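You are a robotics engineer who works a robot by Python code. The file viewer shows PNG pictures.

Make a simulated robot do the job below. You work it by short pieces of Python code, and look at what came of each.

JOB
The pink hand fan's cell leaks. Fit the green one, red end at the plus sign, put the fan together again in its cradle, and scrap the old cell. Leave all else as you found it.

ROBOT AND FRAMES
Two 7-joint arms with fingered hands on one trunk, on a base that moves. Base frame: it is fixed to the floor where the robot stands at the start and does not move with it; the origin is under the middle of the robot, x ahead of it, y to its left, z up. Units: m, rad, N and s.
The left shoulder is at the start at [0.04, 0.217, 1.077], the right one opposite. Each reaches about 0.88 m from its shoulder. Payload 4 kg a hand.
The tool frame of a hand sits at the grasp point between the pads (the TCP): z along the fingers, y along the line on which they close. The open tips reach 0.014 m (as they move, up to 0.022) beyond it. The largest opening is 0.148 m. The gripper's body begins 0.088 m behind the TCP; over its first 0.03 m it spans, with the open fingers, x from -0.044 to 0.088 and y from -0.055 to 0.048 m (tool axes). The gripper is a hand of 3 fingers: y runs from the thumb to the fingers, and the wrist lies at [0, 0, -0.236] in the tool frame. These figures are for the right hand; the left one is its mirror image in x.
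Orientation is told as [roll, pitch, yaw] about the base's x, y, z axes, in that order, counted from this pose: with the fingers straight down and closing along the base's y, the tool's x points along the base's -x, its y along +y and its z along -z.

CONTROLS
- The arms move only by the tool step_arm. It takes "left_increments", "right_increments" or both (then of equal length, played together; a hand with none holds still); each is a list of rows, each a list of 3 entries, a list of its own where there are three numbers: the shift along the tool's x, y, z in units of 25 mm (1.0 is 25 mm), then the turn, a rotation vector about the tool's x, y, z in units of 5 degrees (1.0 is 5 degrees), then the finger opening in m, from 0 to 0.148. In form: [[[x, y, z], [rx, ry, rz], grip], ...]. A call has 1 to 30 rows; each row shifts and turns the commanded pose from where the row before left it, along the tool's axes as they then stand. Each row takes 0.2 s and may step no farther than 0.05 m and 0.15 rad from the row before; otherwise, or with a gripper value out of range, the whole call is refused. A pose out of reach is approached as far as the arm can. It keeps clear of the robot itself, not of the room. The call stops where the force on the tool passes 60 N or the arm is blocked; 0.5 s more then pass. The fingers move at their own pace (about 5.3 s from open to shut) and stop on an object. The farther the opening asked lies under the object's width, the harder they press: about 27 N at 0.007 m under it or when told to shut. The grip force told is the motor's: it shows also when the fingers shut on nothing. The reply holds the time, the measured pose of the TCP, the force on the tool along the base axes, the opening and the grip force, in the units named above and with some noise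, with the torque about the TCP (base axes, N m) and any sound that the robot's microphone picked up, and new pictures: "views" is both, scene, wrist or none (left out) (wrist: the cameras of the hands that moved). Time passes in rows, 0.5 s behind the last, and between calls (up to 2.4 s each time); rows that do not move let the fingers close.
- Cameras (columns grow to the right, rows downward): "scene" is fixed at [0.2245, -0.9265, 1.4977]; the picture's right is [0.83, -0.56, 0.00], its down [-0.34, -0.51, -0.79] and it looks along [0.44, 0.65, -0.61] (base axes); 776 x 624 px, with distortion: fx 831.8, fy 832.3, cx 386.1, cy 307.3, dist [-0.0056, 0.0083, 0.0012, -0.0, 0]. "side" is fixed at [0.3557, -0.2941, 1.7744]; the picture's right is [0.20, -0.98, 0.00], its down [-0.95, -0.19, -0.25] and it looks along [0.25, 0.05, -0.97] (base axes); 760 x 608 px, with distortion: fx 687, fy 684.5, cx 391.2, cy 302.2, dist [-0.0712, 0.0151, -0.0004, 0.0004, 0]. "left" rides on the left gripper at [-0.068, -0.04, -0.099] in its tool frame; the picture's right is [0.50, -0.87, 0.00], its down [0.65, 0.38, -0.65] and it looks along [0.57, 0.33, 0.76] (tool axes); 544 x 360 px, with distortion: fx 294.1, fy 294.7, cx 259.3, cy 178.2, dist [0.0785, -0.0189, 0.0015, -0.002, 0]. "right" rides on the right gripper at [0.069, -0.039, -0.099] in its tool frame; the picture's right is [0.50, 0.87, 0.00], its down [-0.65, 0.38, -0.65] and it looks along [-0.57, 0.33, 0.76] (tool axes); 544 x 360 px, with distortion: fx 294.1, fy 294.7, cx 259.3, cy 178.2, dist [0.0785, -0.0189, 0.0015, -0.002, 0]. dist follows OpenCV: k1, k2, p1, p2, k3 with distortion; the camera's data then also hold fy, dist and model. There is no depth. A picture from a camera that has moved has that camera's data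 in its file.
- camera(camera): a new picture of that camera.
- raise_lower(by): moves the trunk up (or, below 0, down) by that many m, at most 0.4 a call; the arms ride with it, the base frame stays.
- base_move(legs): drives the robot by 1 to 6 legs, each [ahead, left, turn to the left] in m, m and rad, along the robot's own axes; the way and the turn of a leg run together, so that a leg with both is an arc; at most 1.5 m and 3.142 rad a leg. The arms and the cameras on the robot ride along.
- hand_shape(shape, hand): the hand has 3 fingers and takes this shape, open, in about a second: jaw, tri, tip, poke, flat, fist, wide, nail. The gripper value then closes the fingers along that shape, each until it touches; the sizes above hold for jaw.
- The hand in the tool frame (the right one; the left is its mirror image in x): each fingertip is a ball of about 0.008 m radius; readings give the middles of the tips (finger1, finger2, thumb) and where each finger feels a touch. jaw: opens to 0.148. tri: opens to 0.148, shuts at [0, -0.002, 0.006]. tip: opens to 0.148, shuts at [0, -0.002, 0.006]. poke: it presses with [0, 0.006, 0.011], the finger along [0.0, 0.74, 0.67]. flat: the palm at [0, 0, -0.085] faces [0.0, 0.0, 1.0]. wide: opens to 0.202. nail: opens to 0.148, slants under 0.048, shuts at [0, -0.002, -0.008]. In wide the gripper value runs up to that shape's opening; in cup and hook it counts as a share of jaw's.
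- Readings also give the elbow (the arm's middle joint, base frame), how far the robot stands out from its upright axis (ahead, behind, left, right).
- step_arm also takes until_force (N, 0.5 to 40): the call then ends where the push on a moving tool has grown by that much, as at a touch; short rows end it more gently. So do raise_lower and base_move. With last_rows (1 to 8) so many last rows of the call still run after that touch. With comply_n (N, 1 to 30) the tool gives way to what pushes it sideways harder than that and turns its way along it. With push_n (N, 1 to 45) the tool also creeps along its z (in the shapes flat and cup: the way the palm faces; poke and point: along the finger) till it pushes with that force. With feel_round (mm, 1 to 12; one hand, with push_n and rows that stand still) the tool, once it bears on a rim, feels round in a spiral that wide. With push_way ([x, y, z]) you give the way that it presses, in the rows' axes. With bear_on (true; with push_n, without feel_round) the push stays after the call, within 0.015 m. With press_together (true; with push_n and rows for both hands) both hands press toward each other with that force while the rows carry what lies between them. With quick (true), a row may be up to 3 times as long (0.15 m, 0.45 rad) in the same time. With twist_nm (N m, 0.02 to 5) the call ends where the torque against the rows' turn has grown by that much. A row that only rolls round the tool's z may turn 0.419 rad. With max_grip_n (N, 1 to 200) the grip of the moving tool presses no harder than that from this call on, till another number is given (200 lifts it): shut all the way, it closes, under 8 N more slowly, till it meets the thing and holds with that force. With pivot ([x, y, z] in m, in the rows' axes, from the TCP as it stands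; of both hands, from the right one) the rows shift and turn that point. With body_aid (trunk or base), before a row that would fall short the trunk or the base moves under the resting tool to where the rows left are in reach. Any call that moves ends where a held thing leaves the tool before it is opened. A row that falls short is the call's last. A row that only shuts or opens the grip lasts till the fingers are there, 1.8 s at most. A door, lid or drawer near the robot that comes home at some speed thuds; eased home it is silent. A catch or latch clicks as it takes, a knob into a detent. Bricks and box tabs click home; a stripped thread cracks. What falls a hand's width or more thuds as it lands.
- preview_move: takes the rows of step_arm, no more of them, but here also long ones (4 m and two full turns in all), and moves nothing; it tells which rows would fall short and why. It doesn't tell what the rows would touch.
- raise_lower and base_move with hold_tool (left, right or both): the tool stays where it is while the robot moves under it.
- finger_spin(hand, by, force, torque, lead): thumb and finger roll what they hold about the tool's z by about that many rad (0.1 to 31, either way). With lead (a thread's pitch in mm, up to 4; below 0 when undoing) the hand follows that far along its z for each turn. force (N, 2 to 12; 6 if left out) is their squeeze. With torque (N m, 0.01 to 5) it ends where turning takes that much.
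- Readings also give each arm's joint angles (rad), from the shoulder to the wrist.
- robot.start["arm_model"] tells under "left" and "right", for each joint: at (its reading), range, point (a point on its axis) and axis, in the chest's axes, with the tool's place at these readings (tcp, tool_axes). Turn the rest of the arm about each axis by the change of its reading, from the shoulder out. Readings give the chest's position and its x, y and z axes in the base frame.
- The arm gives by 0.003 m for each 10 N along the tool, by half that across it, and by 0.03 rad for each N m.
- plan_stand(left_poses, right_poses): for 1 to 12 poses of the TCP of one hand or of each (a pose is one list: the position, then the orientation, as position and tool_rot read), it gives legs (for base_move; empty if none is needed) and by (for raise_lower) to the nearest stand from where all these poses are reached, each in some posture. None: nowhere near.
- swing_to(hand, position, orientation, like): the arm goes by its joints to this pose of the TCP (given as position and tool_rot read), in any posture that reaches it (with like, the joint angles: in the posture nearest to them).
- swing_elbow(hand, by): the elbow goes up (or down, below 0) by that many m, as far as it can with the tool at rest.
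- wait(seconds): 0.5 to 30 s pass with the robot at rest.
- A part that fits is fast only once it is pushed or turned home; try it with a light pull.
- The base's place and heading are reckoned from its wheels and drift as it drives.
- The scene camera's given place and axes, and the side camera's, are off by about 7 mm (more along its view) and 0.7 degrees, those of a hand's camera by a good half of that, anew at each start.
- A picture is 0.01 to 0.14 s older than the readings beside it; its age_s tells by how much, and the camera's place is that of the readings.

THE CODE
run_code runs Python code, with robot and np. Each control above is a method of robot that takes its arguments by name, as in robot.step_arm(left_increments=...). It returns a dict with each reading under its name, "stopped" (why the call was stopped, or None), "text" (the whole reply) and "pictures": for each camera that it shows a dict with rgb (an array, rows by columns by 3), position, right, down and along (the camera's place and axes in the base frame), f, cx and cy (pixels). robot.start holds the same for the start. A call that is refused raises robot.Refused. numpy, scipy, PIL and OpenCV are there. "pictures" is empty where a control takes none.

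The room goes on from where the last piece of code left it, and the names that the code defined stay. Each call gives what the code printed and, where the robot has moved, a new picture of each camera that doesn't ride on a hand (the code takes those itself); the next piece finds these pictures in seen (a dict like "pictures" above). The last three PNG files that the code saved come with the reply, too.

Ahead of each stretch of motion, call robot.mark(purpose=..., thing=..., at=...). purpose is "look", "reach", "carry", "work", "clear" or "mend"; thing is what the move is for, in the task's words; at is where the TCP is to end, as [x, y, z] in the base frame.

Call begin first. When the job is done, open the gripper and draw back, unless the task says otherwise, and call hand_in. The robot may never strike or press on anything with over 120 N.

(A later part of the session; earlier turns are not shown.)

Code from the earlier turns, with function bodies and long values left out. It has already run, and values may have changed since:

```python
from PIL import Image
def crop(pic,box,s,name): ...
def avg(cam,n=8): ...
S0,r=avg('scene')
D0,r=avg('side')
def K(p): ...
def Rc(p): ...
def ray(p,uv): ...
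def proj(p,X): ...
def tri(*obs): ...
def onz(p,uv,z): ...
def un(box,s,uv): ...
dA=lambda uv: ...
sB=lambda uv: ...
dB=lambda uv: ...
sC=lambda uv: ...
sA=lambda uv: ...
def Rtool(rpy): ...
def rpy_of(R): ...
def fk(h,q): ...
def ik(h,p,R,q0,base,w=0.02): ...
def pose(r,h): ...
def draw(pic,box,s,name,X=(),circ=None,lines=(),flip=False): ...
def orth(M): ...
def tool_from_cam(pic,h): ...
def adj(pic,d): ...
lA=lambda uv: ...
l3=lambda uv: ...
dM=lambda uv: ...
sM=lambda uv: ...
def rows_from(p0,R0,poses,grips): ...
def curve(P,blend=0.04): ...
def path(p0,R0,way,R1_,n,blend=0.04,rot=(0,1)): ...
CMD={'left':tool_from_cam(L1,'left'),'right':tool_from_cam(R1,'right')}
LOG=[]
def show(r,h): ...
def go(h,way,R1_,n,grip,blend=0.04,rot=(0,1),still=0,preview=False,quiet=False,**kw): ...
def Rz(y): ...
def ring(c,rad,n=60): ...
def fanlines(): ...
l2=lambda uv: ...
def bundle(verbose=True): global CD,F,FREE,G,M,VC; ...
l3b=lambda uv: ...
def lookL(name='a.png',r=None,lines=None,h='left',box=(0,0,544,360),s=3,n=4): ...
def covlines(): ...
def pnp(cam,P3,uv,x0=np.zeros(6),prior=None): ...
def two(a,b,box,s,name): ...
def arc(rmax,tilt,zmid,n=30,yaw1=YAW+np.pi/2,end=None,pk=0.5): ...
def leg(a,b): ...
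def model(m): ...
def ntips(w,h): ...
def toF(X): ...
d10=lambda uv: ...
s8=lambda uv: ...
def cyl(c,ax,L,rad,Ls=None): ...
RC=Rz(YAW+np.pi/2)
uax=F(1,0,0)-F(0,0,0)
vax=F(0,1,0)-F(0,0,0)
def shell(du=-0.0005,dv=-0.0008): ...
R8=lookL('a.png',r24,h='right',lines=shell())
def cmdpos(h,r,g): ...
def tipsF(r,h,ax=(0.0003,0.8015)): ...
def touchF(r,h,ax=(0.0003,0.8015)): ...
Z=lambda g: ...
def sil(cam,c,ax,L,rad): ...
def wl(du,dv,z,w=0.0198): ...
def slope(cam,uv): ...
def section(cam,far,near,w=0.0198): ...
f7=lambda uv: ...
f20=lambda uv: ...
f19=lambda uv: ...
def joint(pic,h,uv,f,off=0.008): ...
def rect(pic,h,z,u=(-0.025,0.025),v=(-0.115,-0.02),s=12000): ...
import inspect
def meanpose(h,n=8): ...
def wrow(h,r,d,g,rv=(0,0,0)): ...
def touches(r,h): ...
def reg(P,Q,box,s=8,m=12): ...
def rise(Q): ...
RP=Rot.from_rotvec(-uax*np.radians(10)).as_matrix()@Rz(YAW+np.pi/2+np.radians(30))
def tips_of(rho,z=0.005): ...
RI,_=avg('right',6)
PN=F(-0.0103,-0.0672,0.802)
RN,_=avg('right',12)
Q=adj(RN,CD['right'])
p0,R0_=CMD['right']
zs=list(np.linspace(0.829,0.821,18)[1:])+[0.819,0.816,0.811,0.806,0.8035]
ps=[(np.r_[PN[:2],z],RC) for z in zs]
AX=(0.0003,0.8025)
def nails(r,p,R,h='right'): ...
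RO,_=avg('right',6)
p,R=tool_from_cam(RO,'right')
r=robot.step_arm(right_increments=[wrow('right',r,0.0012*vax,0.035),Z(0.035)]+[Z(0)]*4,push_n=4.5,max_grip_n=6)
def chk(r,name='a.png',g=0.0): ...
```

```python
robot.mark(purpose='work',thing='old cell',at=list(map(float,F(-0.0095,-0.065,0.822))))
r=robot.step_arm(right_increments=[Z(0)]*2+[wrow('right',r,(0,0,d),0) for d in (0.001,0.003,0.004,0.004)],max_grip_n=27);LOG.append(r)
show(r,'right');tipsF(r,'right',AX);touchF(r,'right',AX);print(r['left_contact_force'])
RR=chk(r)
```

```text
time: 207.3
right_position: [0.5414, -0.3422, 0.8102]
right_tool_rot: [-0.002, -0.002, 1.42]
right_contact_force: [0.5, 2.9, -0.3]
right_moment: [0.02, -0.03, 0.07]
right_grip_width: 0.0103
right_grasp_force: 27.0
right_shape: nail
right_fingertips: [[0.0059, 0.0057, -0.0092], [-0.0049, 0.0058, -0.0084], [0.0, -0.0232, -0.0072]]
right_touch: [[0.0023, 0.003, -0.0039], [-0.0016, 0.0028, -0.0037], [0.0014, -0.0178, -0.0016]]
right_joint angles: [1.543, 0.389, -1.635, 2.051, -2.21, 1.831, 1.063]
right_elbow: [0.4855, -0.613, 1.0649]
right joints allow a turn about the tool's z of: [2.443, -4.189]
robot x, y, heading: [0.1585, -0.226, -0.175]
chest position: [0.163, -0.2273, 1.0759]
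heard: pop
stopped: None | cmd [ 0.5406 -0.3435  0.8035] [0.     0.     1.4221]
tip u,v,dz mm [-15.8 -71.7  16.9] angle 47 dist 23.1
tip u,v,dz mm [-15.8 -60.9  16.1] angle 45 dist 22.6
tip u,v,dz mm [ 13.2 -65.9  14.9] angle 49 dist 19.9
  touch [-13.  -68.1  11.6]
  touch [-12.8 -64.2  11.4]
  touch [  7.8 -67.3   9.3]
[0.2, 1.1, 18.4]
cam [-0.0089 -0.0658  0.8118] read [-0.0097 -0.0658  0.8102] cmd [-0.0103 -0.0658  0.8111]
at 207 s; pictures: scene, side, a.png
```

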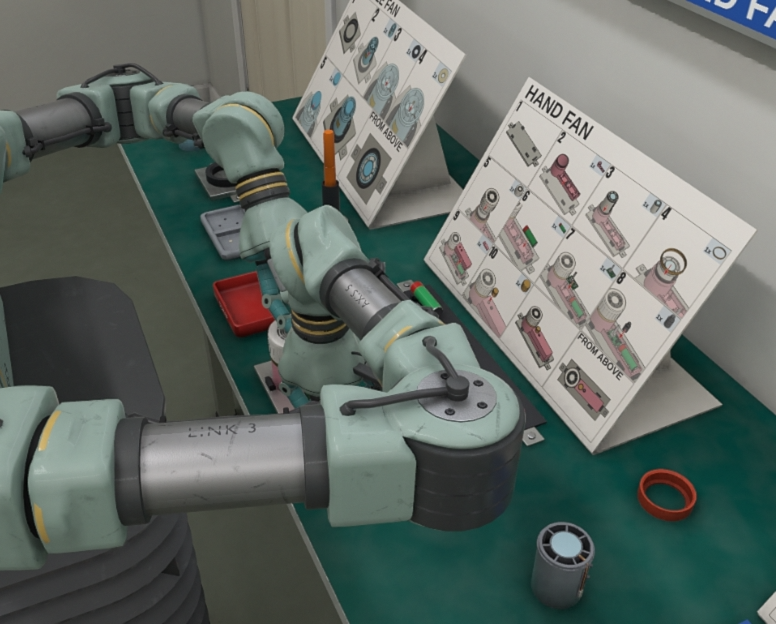

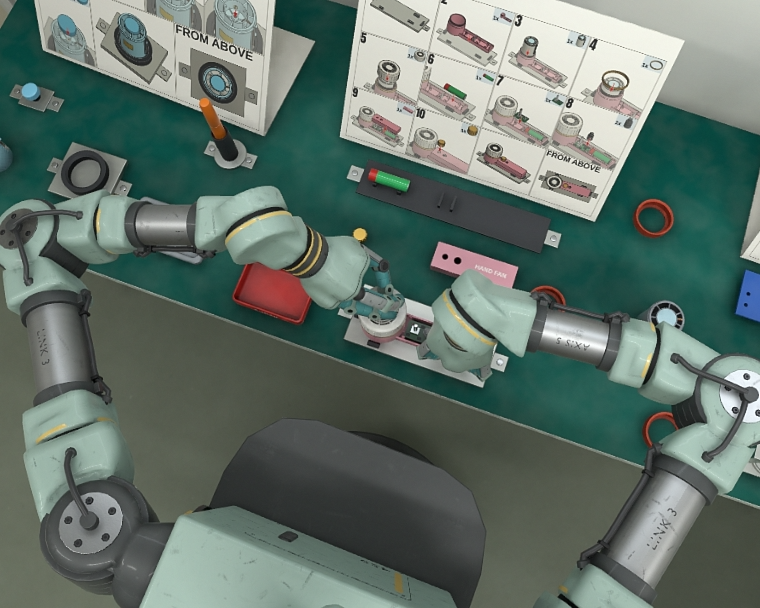

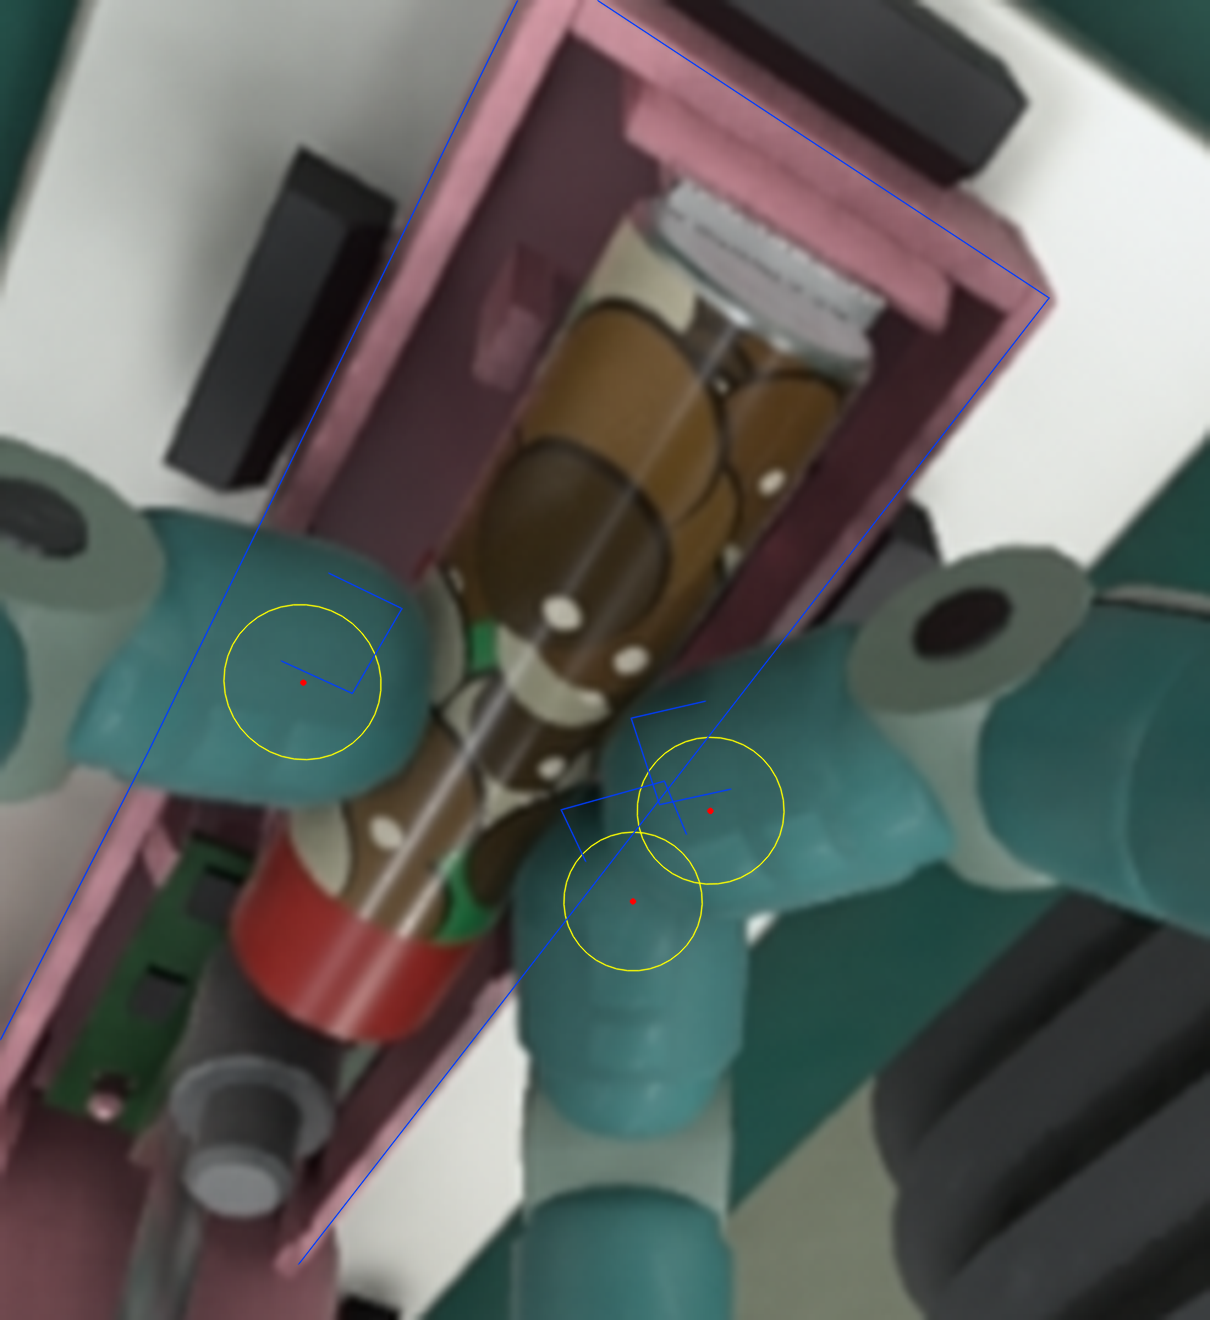

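```python
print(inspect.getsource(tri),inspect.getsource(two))
Sa=adj(seen['scene'] if 'dist' in seen['scene'] else S0,CD['scene']);Da=adj(D0,CD['side']);Sa=adj(S0,CD['scene'])
def tri2(a,b):
    (o1,d1),(o2,d2)=a,b
    t=np.linalg.lstsq(np.c_[d1,-d2],o2-o1,rcond=None)[0];x,y=o1+t[0]*d1,o2+t[1]*d2;return (x+y)/2,np.linalg.norm(x-y)
cc=[tri2(ray(Sa,a),ray(Da,b)) for a,b in [((755,231),(683,40)),((594,452),(595,221)),((424,260),(340,137))]]
for c in cc:print(c,toF(c[0]))
GC=np.array([0.7825,-0.196,0.796]);print(toF(GC))
n=np.cross(cc[0][0]-cc[1][0],cc[2][0]-cc[1][0]);n/=np.linalg.norm(n);print(n)
PG=GC-0.0085*uax+[0,0,0.0113]
for nm,t in [('thumb knuckle',(0,-0.066,-0.035)),('thumb dist',(0,-0.04,-0.01)),('cam',(-0.068,-0.04,-0.099))]:print(nm,(PG+RC@np.array(t)-cc[1][0])@n)
CMD['left']=(cmdpos('left',r,0),Rtool([-0.056,0.702,1.389]));CMD['right']=(F(-0.0103,-0.0659,0.811),RC)
print(CMD['left'][0],pose(r,'left')[0])
```

```text
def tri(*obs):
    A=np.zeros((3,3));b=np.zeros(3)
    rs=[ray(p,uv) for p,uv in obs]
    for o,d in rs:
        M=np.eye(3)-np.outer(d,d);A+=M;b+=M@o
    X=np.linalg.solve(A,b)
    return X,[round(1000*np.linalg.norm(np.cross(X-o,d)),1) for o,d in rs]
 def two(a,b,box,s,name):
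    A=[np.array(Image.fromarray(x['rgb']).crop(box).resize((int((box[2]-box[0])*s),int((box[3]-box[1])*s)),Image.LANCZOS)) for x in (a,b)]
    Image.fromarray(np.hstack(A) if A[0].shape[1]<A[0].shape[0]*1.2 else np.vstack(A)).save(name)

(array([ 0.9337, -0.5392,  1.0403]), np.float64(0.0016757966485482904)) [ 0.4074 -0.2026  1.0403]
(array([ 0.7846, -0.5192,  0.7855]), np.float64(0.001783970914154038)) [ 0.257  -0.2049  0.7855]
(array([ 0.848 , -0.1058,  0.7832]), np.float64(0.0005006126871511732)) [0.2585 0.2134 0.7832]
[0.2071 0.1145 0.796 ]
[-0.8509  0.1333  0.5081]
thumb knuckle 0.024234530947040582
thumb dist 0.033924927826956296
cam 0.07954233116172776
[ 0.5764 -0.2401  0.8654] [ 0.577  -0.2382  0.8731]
at 207 s; pictures: scene, side
```

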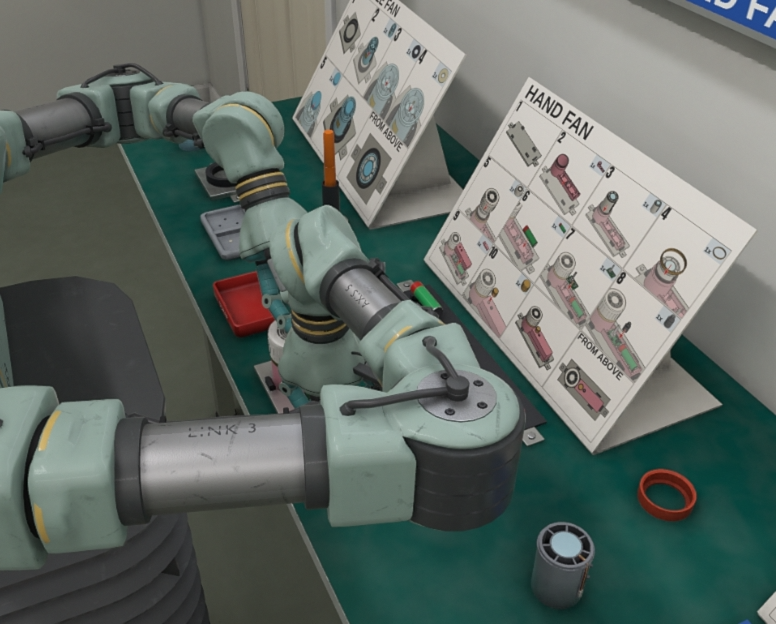

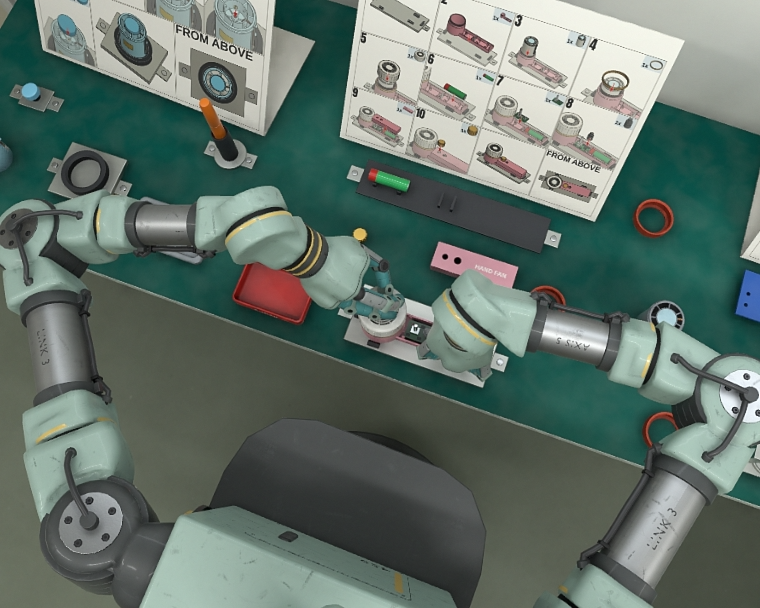

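```python
def intool(P,h,uv,x):
    p,R=tool_from_cam(P,h);o,d=ray(adj(P,CD[h]),uv);o=R.T@(o-p);d=R.T@d;return o+d*(x-o[0])/d[0]
for uv in [(95,145.7),(47,150),(193,127.5)]:
    t=intool(RI,'right',uv,0.010);print(t,(PG+RC@(t*[0,1,1])-cc[1][0])@n)
PK=F(-0.005,-0.272,0.815);print(PK)
wr=[F(-0.0103,-0.0645,0.838),F(-0.008,-0.17,0.836),PK]
wl=[CMD['left'][0]+[0.002,0.008,0.035],PG+[-0.004,0,0.075],PG+[0,0,0.035]]
N=16
psr=path(*CMD['right'],wr,RC,N,0.012);psl=[CMD['left']]*2+path(*CMD['left'],wl,RC,N-2,0.03,(0.1,0.9))
print(np.round([toF(p) for p,_ in psr],4));print(np.round([toF(p) for p,_ in psl],4))
rl=rows_from(*CMD['left'],psl,[0]*4+[0.04]*(N-4));rr=rows_from(*CMD['right'],psr,[0]*N)
print(robot.preview_move(left_increments=rl,right_increments=rr)['text'])
```

```text
[ 0.01   -0.0499 -0.0406] 0.04091818614269085
[ 0.01   -0.0565 -0.047 ] 0.0384997240481654
[ 0.01   -0.0302 -0.0159] 0.04532754738819415
[ 0.5155 -0.5468  0.815 ]
[[-0.0103 -0.0657  0.8155]
 [-0.0103 -0.0652  0.8244]
 [-0.0102 -0.0694  0.8363]
 [-0.0098 -0.0869  0.8376]
 [-0.0094 -0.1048  0.8372]
 [-0.009  -0.1226  0.8369]
 [-0.0086 -0.1404  0.8366]
 [-0.0083 -0.1582  0.8362]
 [-0.0078 -0.176   0.8346]
 [-0.0073 -0.1934  0.8312]
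 [-0.0068 -0.2109  0.8276]
 [-0.0063 -0.2284  0.824 ]
 [-0.0058 -0.2458  0.8204]
 [-0.0054 -0.2589  0.8177]
 [-0.0051 -0.2676  0.8159]
 [-0.005  -0.272   0.815 ]]
[[0.0098 0.0403 0.8654]
 [0.0098 0.0403 0.8654]
 [0.0099 0.0417 0.8711]
 [0.0102 0.0443 0.8824]
 [0.0182 0.0503 0.8956]
 [0.0395 0.0588 0.8976]
 [0.0614 0.0666 0.8954]
 [0.0833 0.0744 0.8933]
 [0.1052 0.0821 0.8911]
 [0.1271 0.0899 0.8889]
 [0.149  0.0977 0.8868]
 [0.1708 0.1054 0.8845]
 [0.1908 0.1124 0.8755]
 [0.1968 0.1142 0.8597]
 [0.198  0.1144 0.8481]
 [0.1986 0.1145 0.8423]]
every row is in reach
left fingertips at the last pose, as now bent (base frame): [[0.76, -0.199, 0.84], [0.779, -0.202, 0.838], [0.769, -0.194, 0.845]]
right fingertips at the last pose, as now bent (base frame): [[0.509, -0.552, 0.824], [0.51, -0.541, 0.824], [0.538, -0.55, 0.822]]
at 207 s; pictures: scene, side
```

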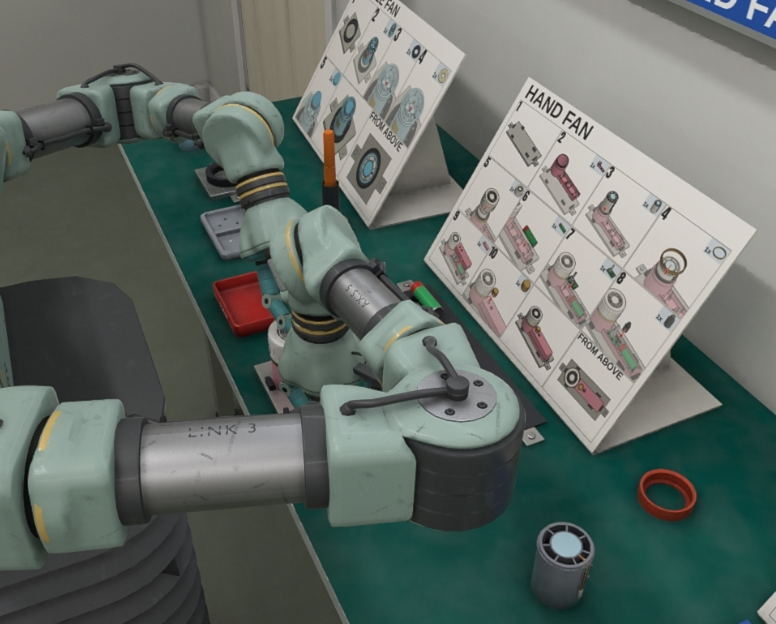

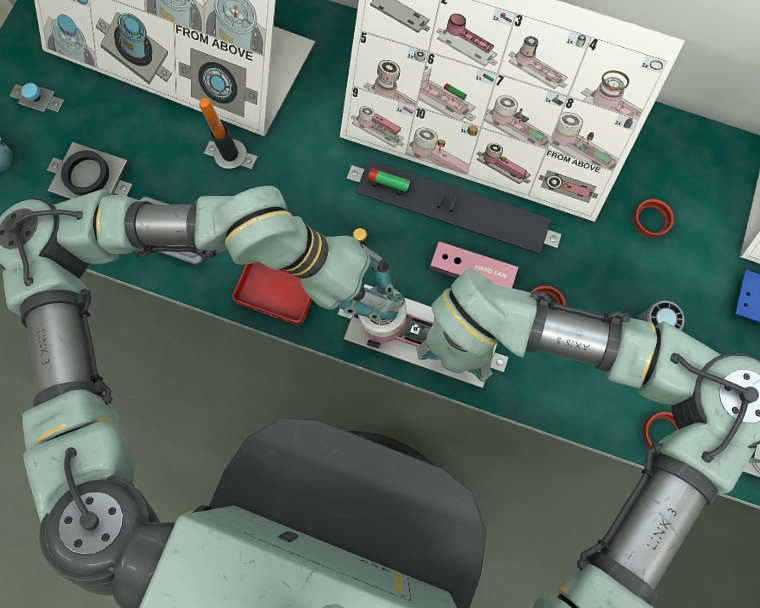

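```python
robot.mark(purpose='carry',thing='old cell',at=list(map(float,PK)))
r=go('right',wr,RC,13,0,blend=0.012,max_grip_n=14);print(r['left_contact_force'])
RS,_=avg('right',4);crop(RS,(0,0,544,360),2.5,'a.png')
D,_=avg('side',16);crop(D,(390,300,500,380),12,'b.png')
```

```text
time: 211.3
right_position: [0.5143, -0.5467, 0.816]
right_tool_rot: [0.0, -0.001, 1.419]
right_contact_force: [0.2, 0.8, -0.4]
right_moment: [0.01, -0.04, 0.03]
right_grip_width: 0.0113
right_grasp_force: 13.9
right_shape: nail
right_fingertips: [[0.007, 0.0056, -0.0084], [-0.0049, 0.0058, -0.0084], [0.0, -0.0232, -0.0072]]
right_touch: [-, -, [0.0015, -0.0179, -0.0031]]
right_joint angles: [1.609, 0.965, -1.707, 2.157, -2.162, 1.772, 0.623]
right_elbow: [0.342, -0.7647, 1.0794]
right joints allow a turn about the tool's z of: [2.967, -3.84]
robot x, y, heading: [0.1585, -0.226, -0.175]
chest position: [0.1629, -0.2276, 1.0761]
stopped: None | cmd [ 0.5155 -0.5468  0.815 ] [0.     0.     1.4221]
[0.6, 0.7, 19.1]
at 213 s; pictures: scene, side, a.png, b.png
```

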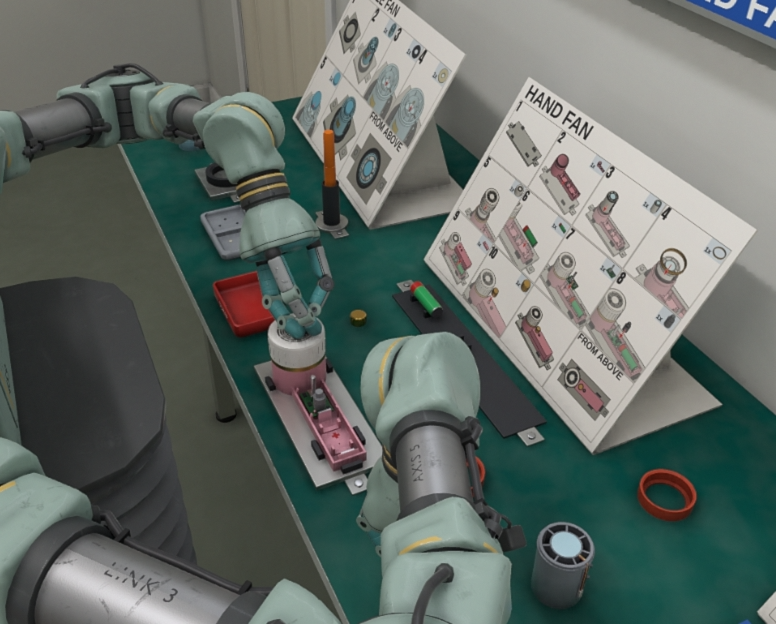

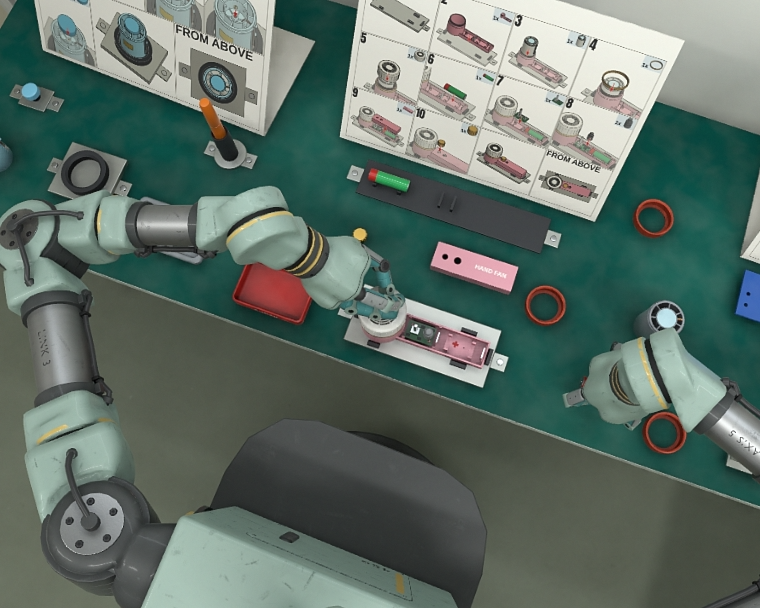

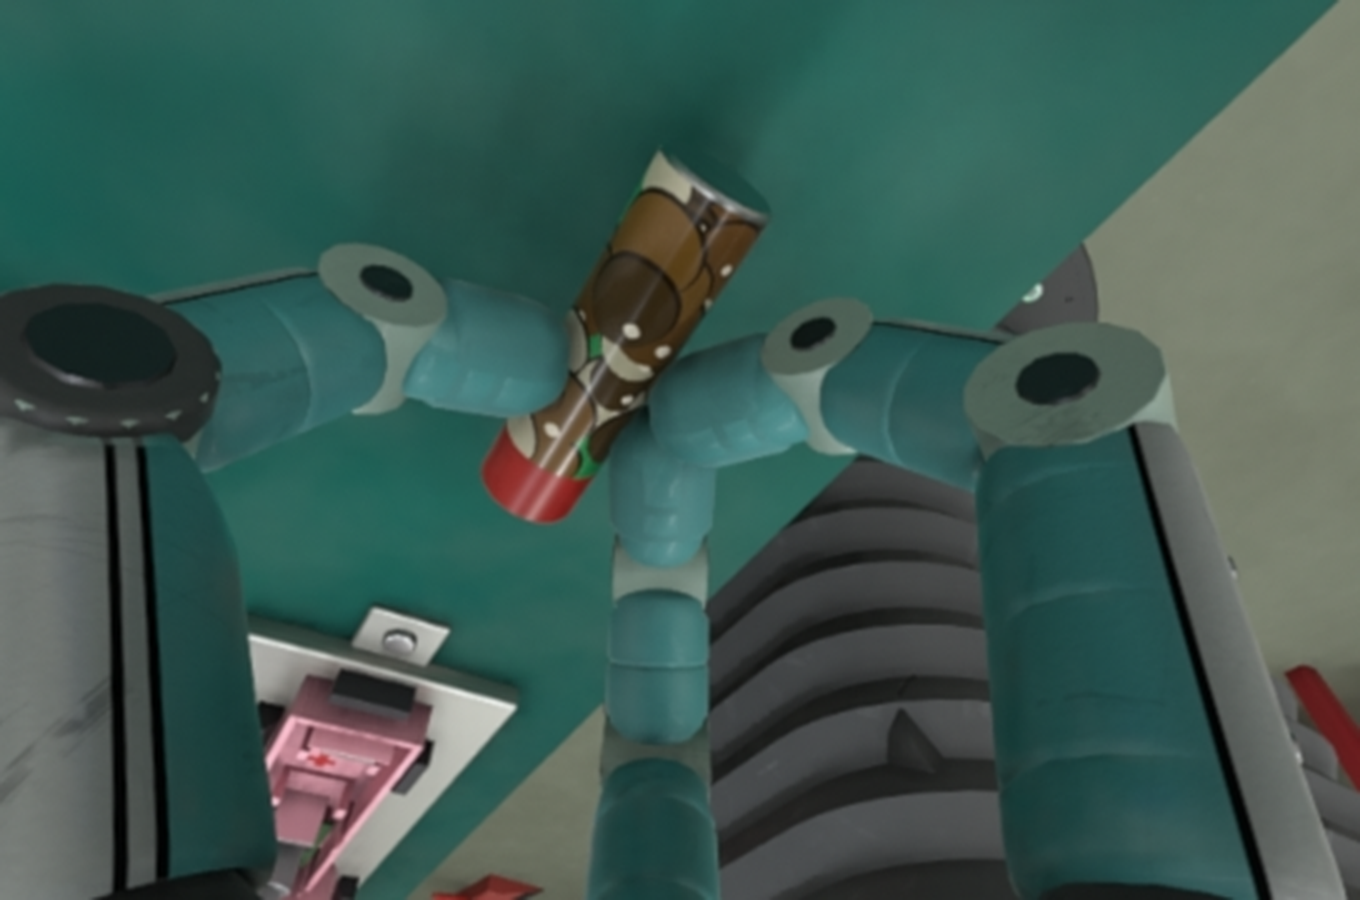

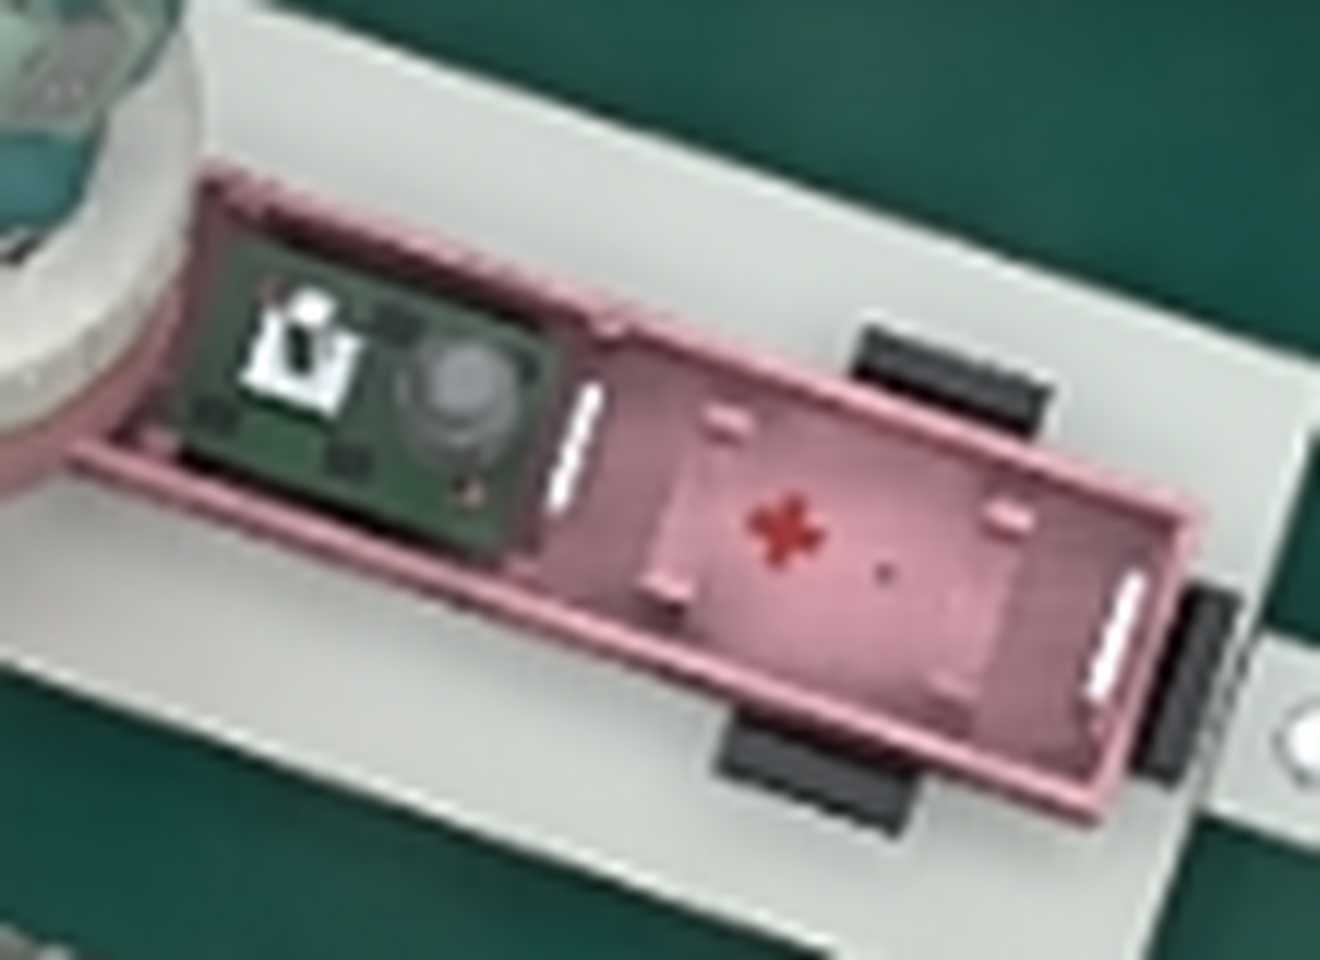

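```python
CMD['left']=(cmdpos('left',r,0),Rtool([-0.056,0.702,1.389]))
robot.mark(purpose='reach',thing='green cell',at=list(map(float,PG)))
wl=[CMD['left'][0]+[0.002,0.008,0.037],PG+[-0.004,0,0.075],PG+[0,0,0.028]]
r=go('left',wl,RC,14,[0]*2+[0.038]*12,blend=0.03,rot=(0.1,0.9));print(r['right_grip_width'],r['right_grasp_force'])
LA=lookL('a.png',r,cyl(GC,vax,0.063,0.009),s=2.8)
```

```text
time: 216.4
left_position: [0.7721, -0.1959, 0.8345]
left_tool_rot: [0.001, -0.003, 1.42]
left_contact_force: [-0.5, -0.7, -0.6]
left_moment: [0.01, -0.01, -0.02]
left_grip_width: 0.0391
left_grasp_force: 0.0
left_shape: jaw
left_fingertips: [[-0.0237, 0.0123, 0.0063], [0.0226, 0.0143, 0.0053], [0.0002, -0.0268, 0.0052]]
left_joint angles: [1.634, 0.384, -1.702, 1.248, -2.046, 1.794, 0.319]
left_elbow: [0.5998, 0.0286, 1.0957]
left joints allow a turn about the tool's z of: [3.316, -2.967]
robot x, y, heading: [0.1585, -0.226, -0.175]
chest position: [0.165, -0.2295, 1.0756]
stopped: None | cmd [ 0.7741 -0.1947  0.8353] [0.     0.     1.4221]
0.0113 14.2
tool by cam [ 0.7723 -0.196   0.8343] [ 0.0002 -0.0038  1.4201]
at 216 s; pictures: scene, side, a.png
```

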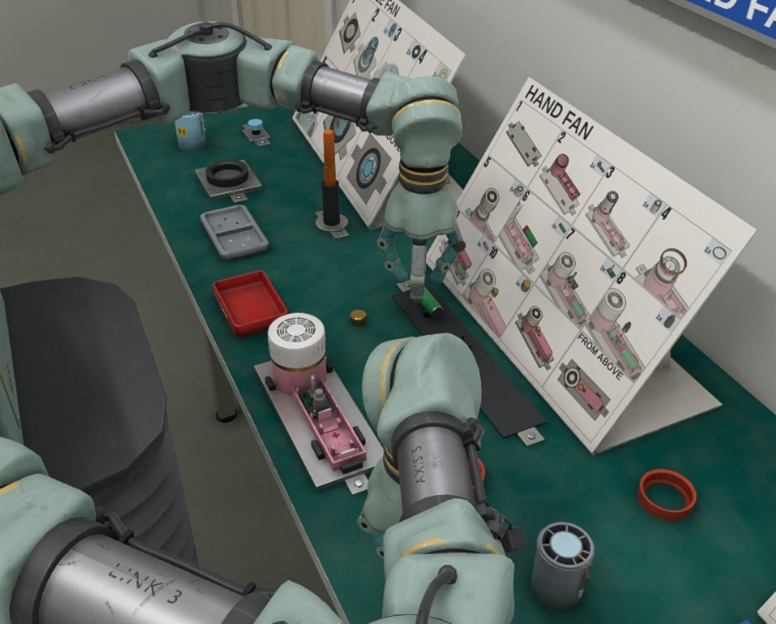

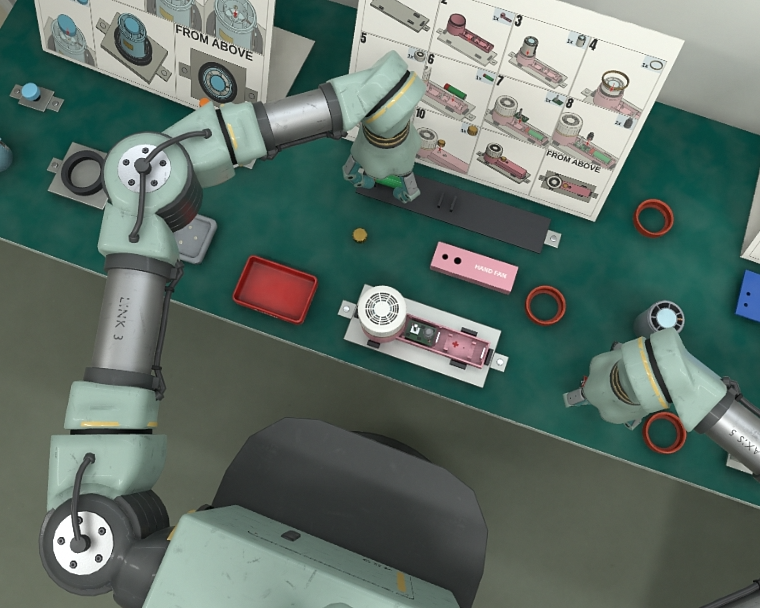

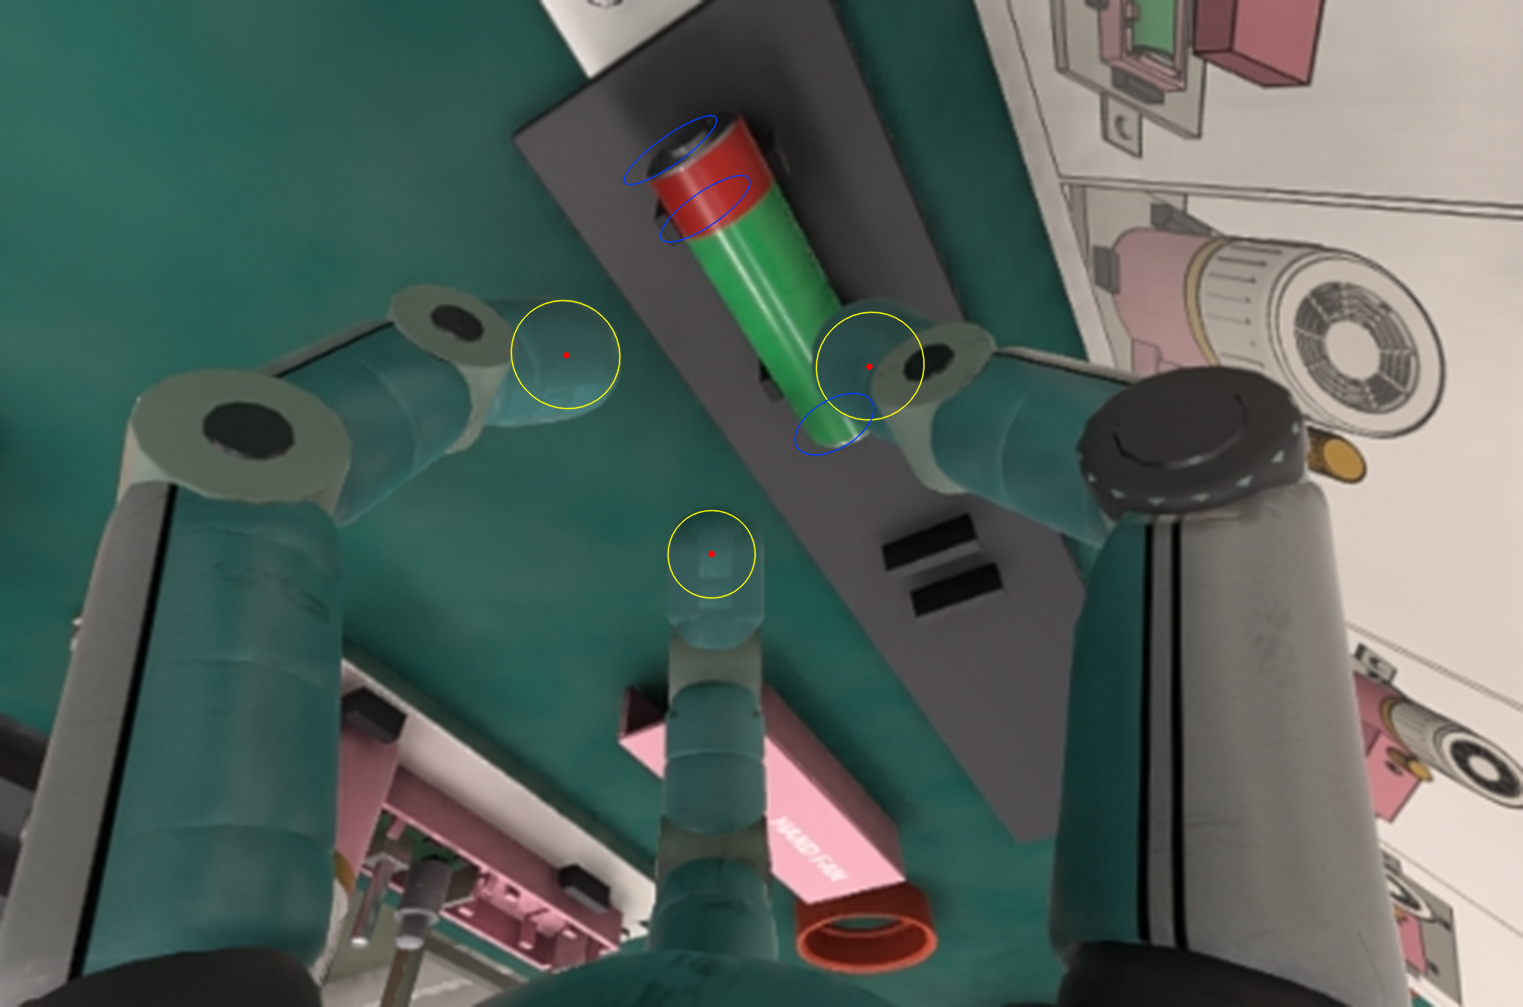

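```python
from scipy.optimize import least_squares
from scipy.ndimage import map_coordinates, gaussian_filter
def cellcurves(c,ax,cam,L=0.0615,red=0.011,rad=0.009):
    ax=ax/np.linalg.norm(ax);o=np.array(cam['position'])-c;o-=ax*(o@ax);d=np.linalg.norm(o);a=o/d;b=np.cross(ax,a);th=np.arccos(rad/d)
    P=lambda l,t:c+ax*l+rad*(a*np.cos(t)+b*np.sin(t))
    return [np.array([P(l,s*th) for l in np.linspace(-L/2,L/2,40)]) for s in(1,-1)]+[np.array([P(l,t) for t in np.linspace(-th,th,24)]) for l in(-L/2,L/2-red,L/2)]
LA,_=avg('left',12);A=adj(LA,CD['left'])
g=GC+0.0038*uax+0.0000*vax
draw(A,(210,25,330,175),9,'a.png',(),None,cellcurves(g,vax,A))
Image.fromarray(np.hstack([np.array(Image.open('a.png'))]*1)).save('a.png')
S,_=avg('scene',8);D,_=avg('side',8)
p,R=pose(r,'left');t=p+np.array(r['left_fingertips'])@R.T
draw(adj(S,CD['scene']),(370,240,480,330),10,'b.png',t,0.008,cellcurves(g,vax,adj(S,CD['scene'])))
draw(adj(D,CD['side']),(335,145,435,215),12,'c.png',t,0.008,cellcurves(g,vax,adj(D,CD['side'])))
```

```text
at 216 s; pictures: a.png, b.png, c.png
```

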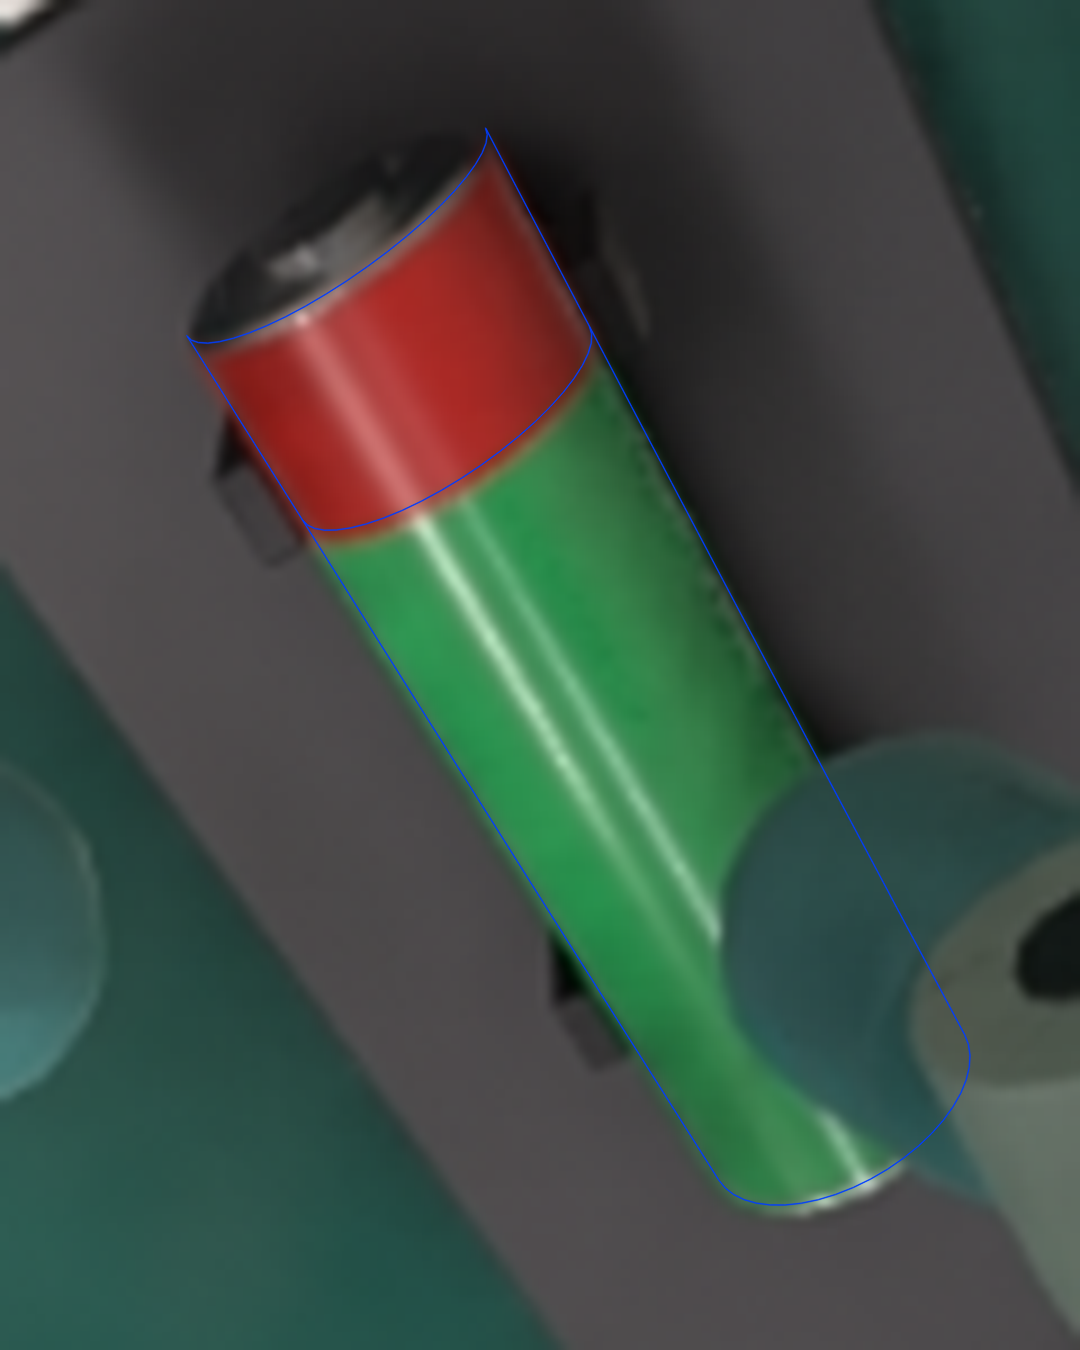

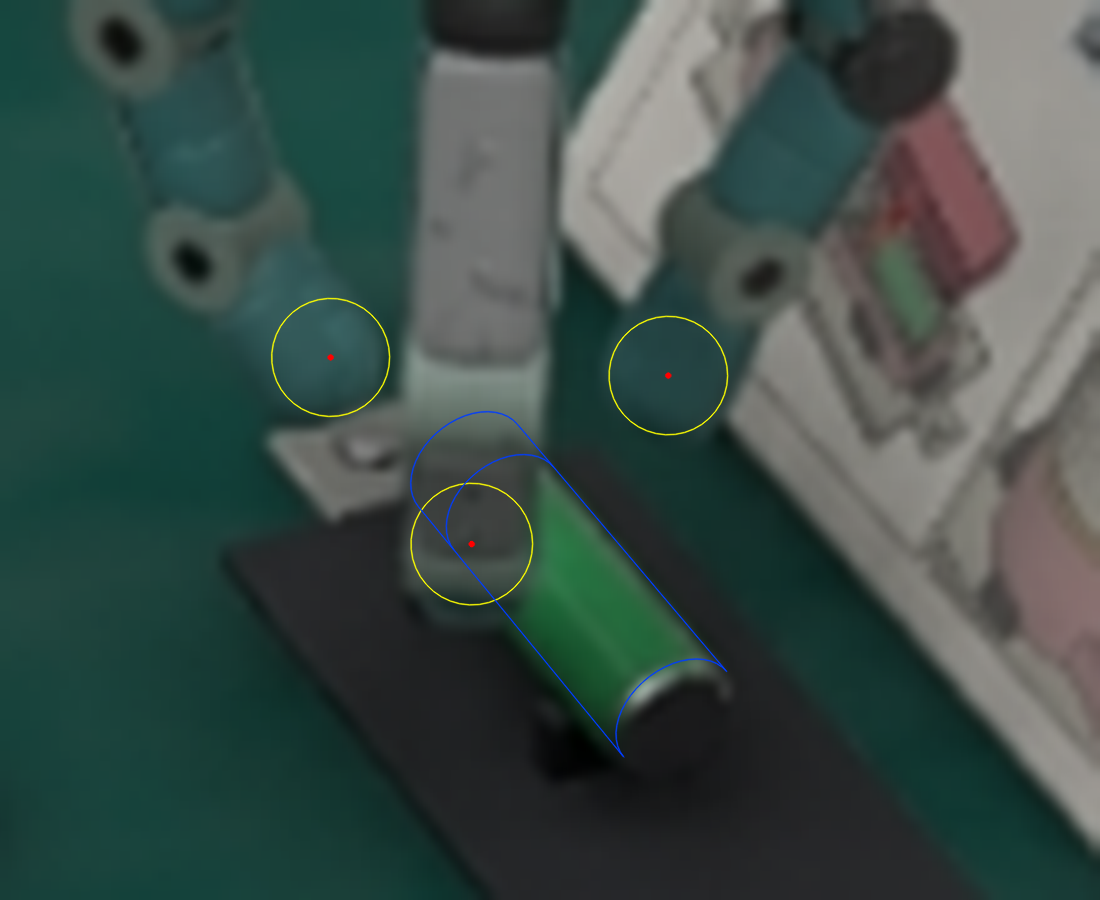

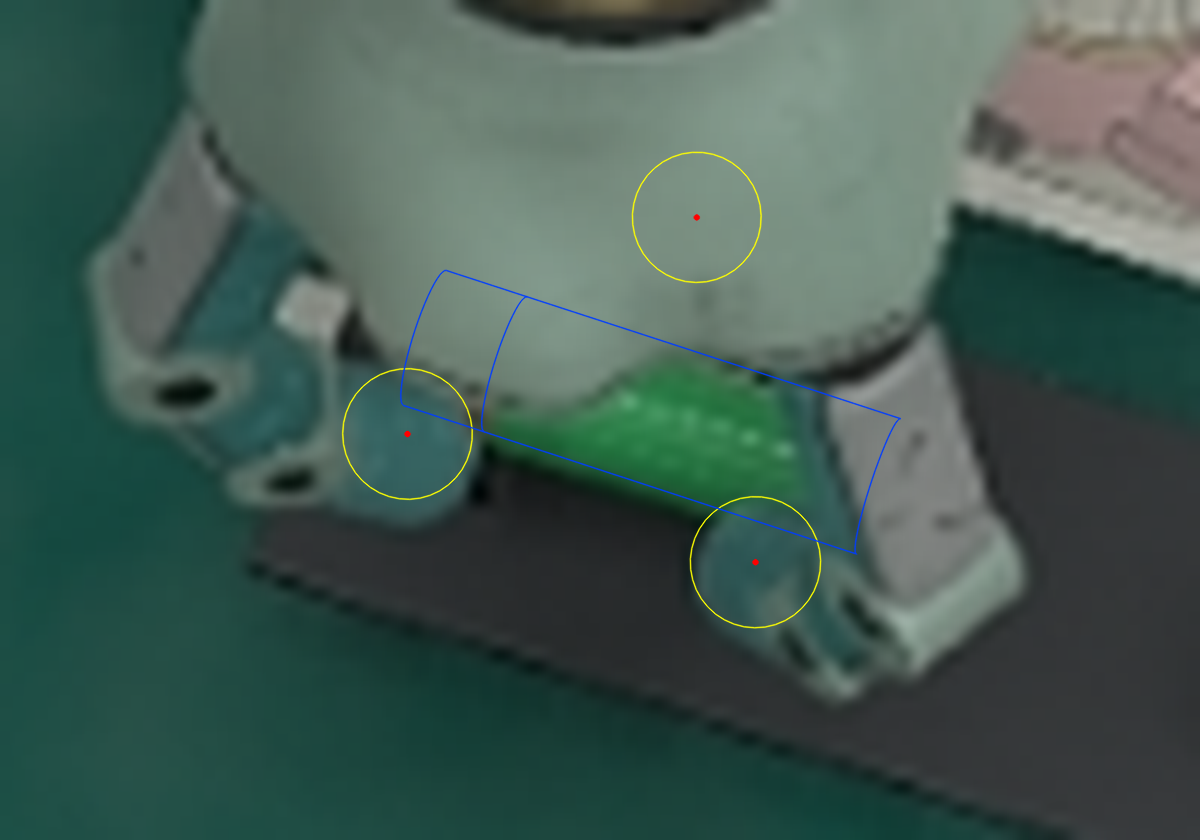

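```python
GC2=g-0.0004*vax
CMD['left']=((pose(r,'left')[0]+tool_from_cam(LA,'left')[0])/2,RC)
PG=GC2-0.007*uax;PG[2]=0.806
robot.mark(purpose='reach',thing='green cell',at=list(map(float,PG)))
r=go('left',[PG+[0,0,0.014],PG],RC,5,0.032,blend=0.006)
print(pose(r,'left')[0]-PG)
r=go('left',[],None,0,0.0,still=2,max_grip_n=12)
print(pose(r,'left')[0]-PG)
LB,_=avg('left',8);A=adj(LB,CD['left']);p,R=tool_from_cam(LB,'left');print(p-PG,R.T@(GC2-p))
draw(A,(200,40,360,230),7,'a.png',p+np.array(r['left_fingertips'])@R.T,0.0052,cellcurves(GC2,vax,A))
```

```text
time: 217.9
left_position: [0.7808, -0.195, 0.8085]
left_tool_rot: [-0.001, 0.002, 1.42]
left_contact_force: [-0.7, 0.3, 6.6]
left_moment: [0.04, 0.03, 0.03]
left_grip_width: 0.0321
left_grasp_force: 0.0
left_shape: jaw
left_fingertips: [[-0.0196, 0.0111, 0.0054], [0.0201, 0.0123, 0.005], [0.0007, -0.0234, 0.0055]]
left_touch: [[-0.0202, 0.0078, 0.0135], [0.0216, 0.007, 0.0141], -]
left_joint angles: [1.585, 0.368, -1.705, 1.187, -2.051, 1.747, 0.298]
left_elbow: [0.5997, 0.0227, 1.0767]
left joints allow a turn about the tool's z of: [3.316, -2.967]
robot x, y, heading: [0.1584, -0.226, -0.175]
chest position: [0.1638, -0.2285, 1.0755]
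stopped: None | cmd [ 0.7793 -0.1959  0.806 ] [0.     0.     1.4221]
[0.0015 0.0009 0.0025]
time: 219.9
left_position: [0.7791, -0.1945, 0.8066]
left_tool_rot: [0.001, 0.0, 1.42]
left_contact_force: [-2.9, 0.9, 3.4]
left_mean force: [-2.08, 0.82, 6.16]
left_moment: [-0.01, 0.01, 0.01]
left_grip_width: 0.0132
left_grasp_force: 12.1
left_shape: jaw
left_fingertips: [[-0.0063, 0.0075, 0.0064], [0.0043, 0.0067, 0.0058], [0.0003, -0.0193, 0.0058]]
left_touch: [[-0.0021, 0.0036, 0.0067], [0.0028, 0.004, 0.0076], [0.0002, -0.0162, 0.0081]]
left_joint angles: [1.583, 0.368, -1.707, 1.192, -2.053, 1.747, 0.305]
left_elbow: [0.6005, 0.0206, 1.0783]
left joints allow a turn about the tool's z of: [3.316, -2.967]
robot x, y, heading: [0.1584, -0.226, -0.175]
chest position: [0.1637, -0.2284, 1.0755]
stopped: None | cmd [ 0.7793 -0.1959  0.806 ] [0.     0.     1.4221]
[-0.0002  0.0014  0.0006]
[0.001  0.0018 0.0006] [ 0.0019 -0.0063  0.0106]
at 220 s; pictures: scene, side, a.png
```

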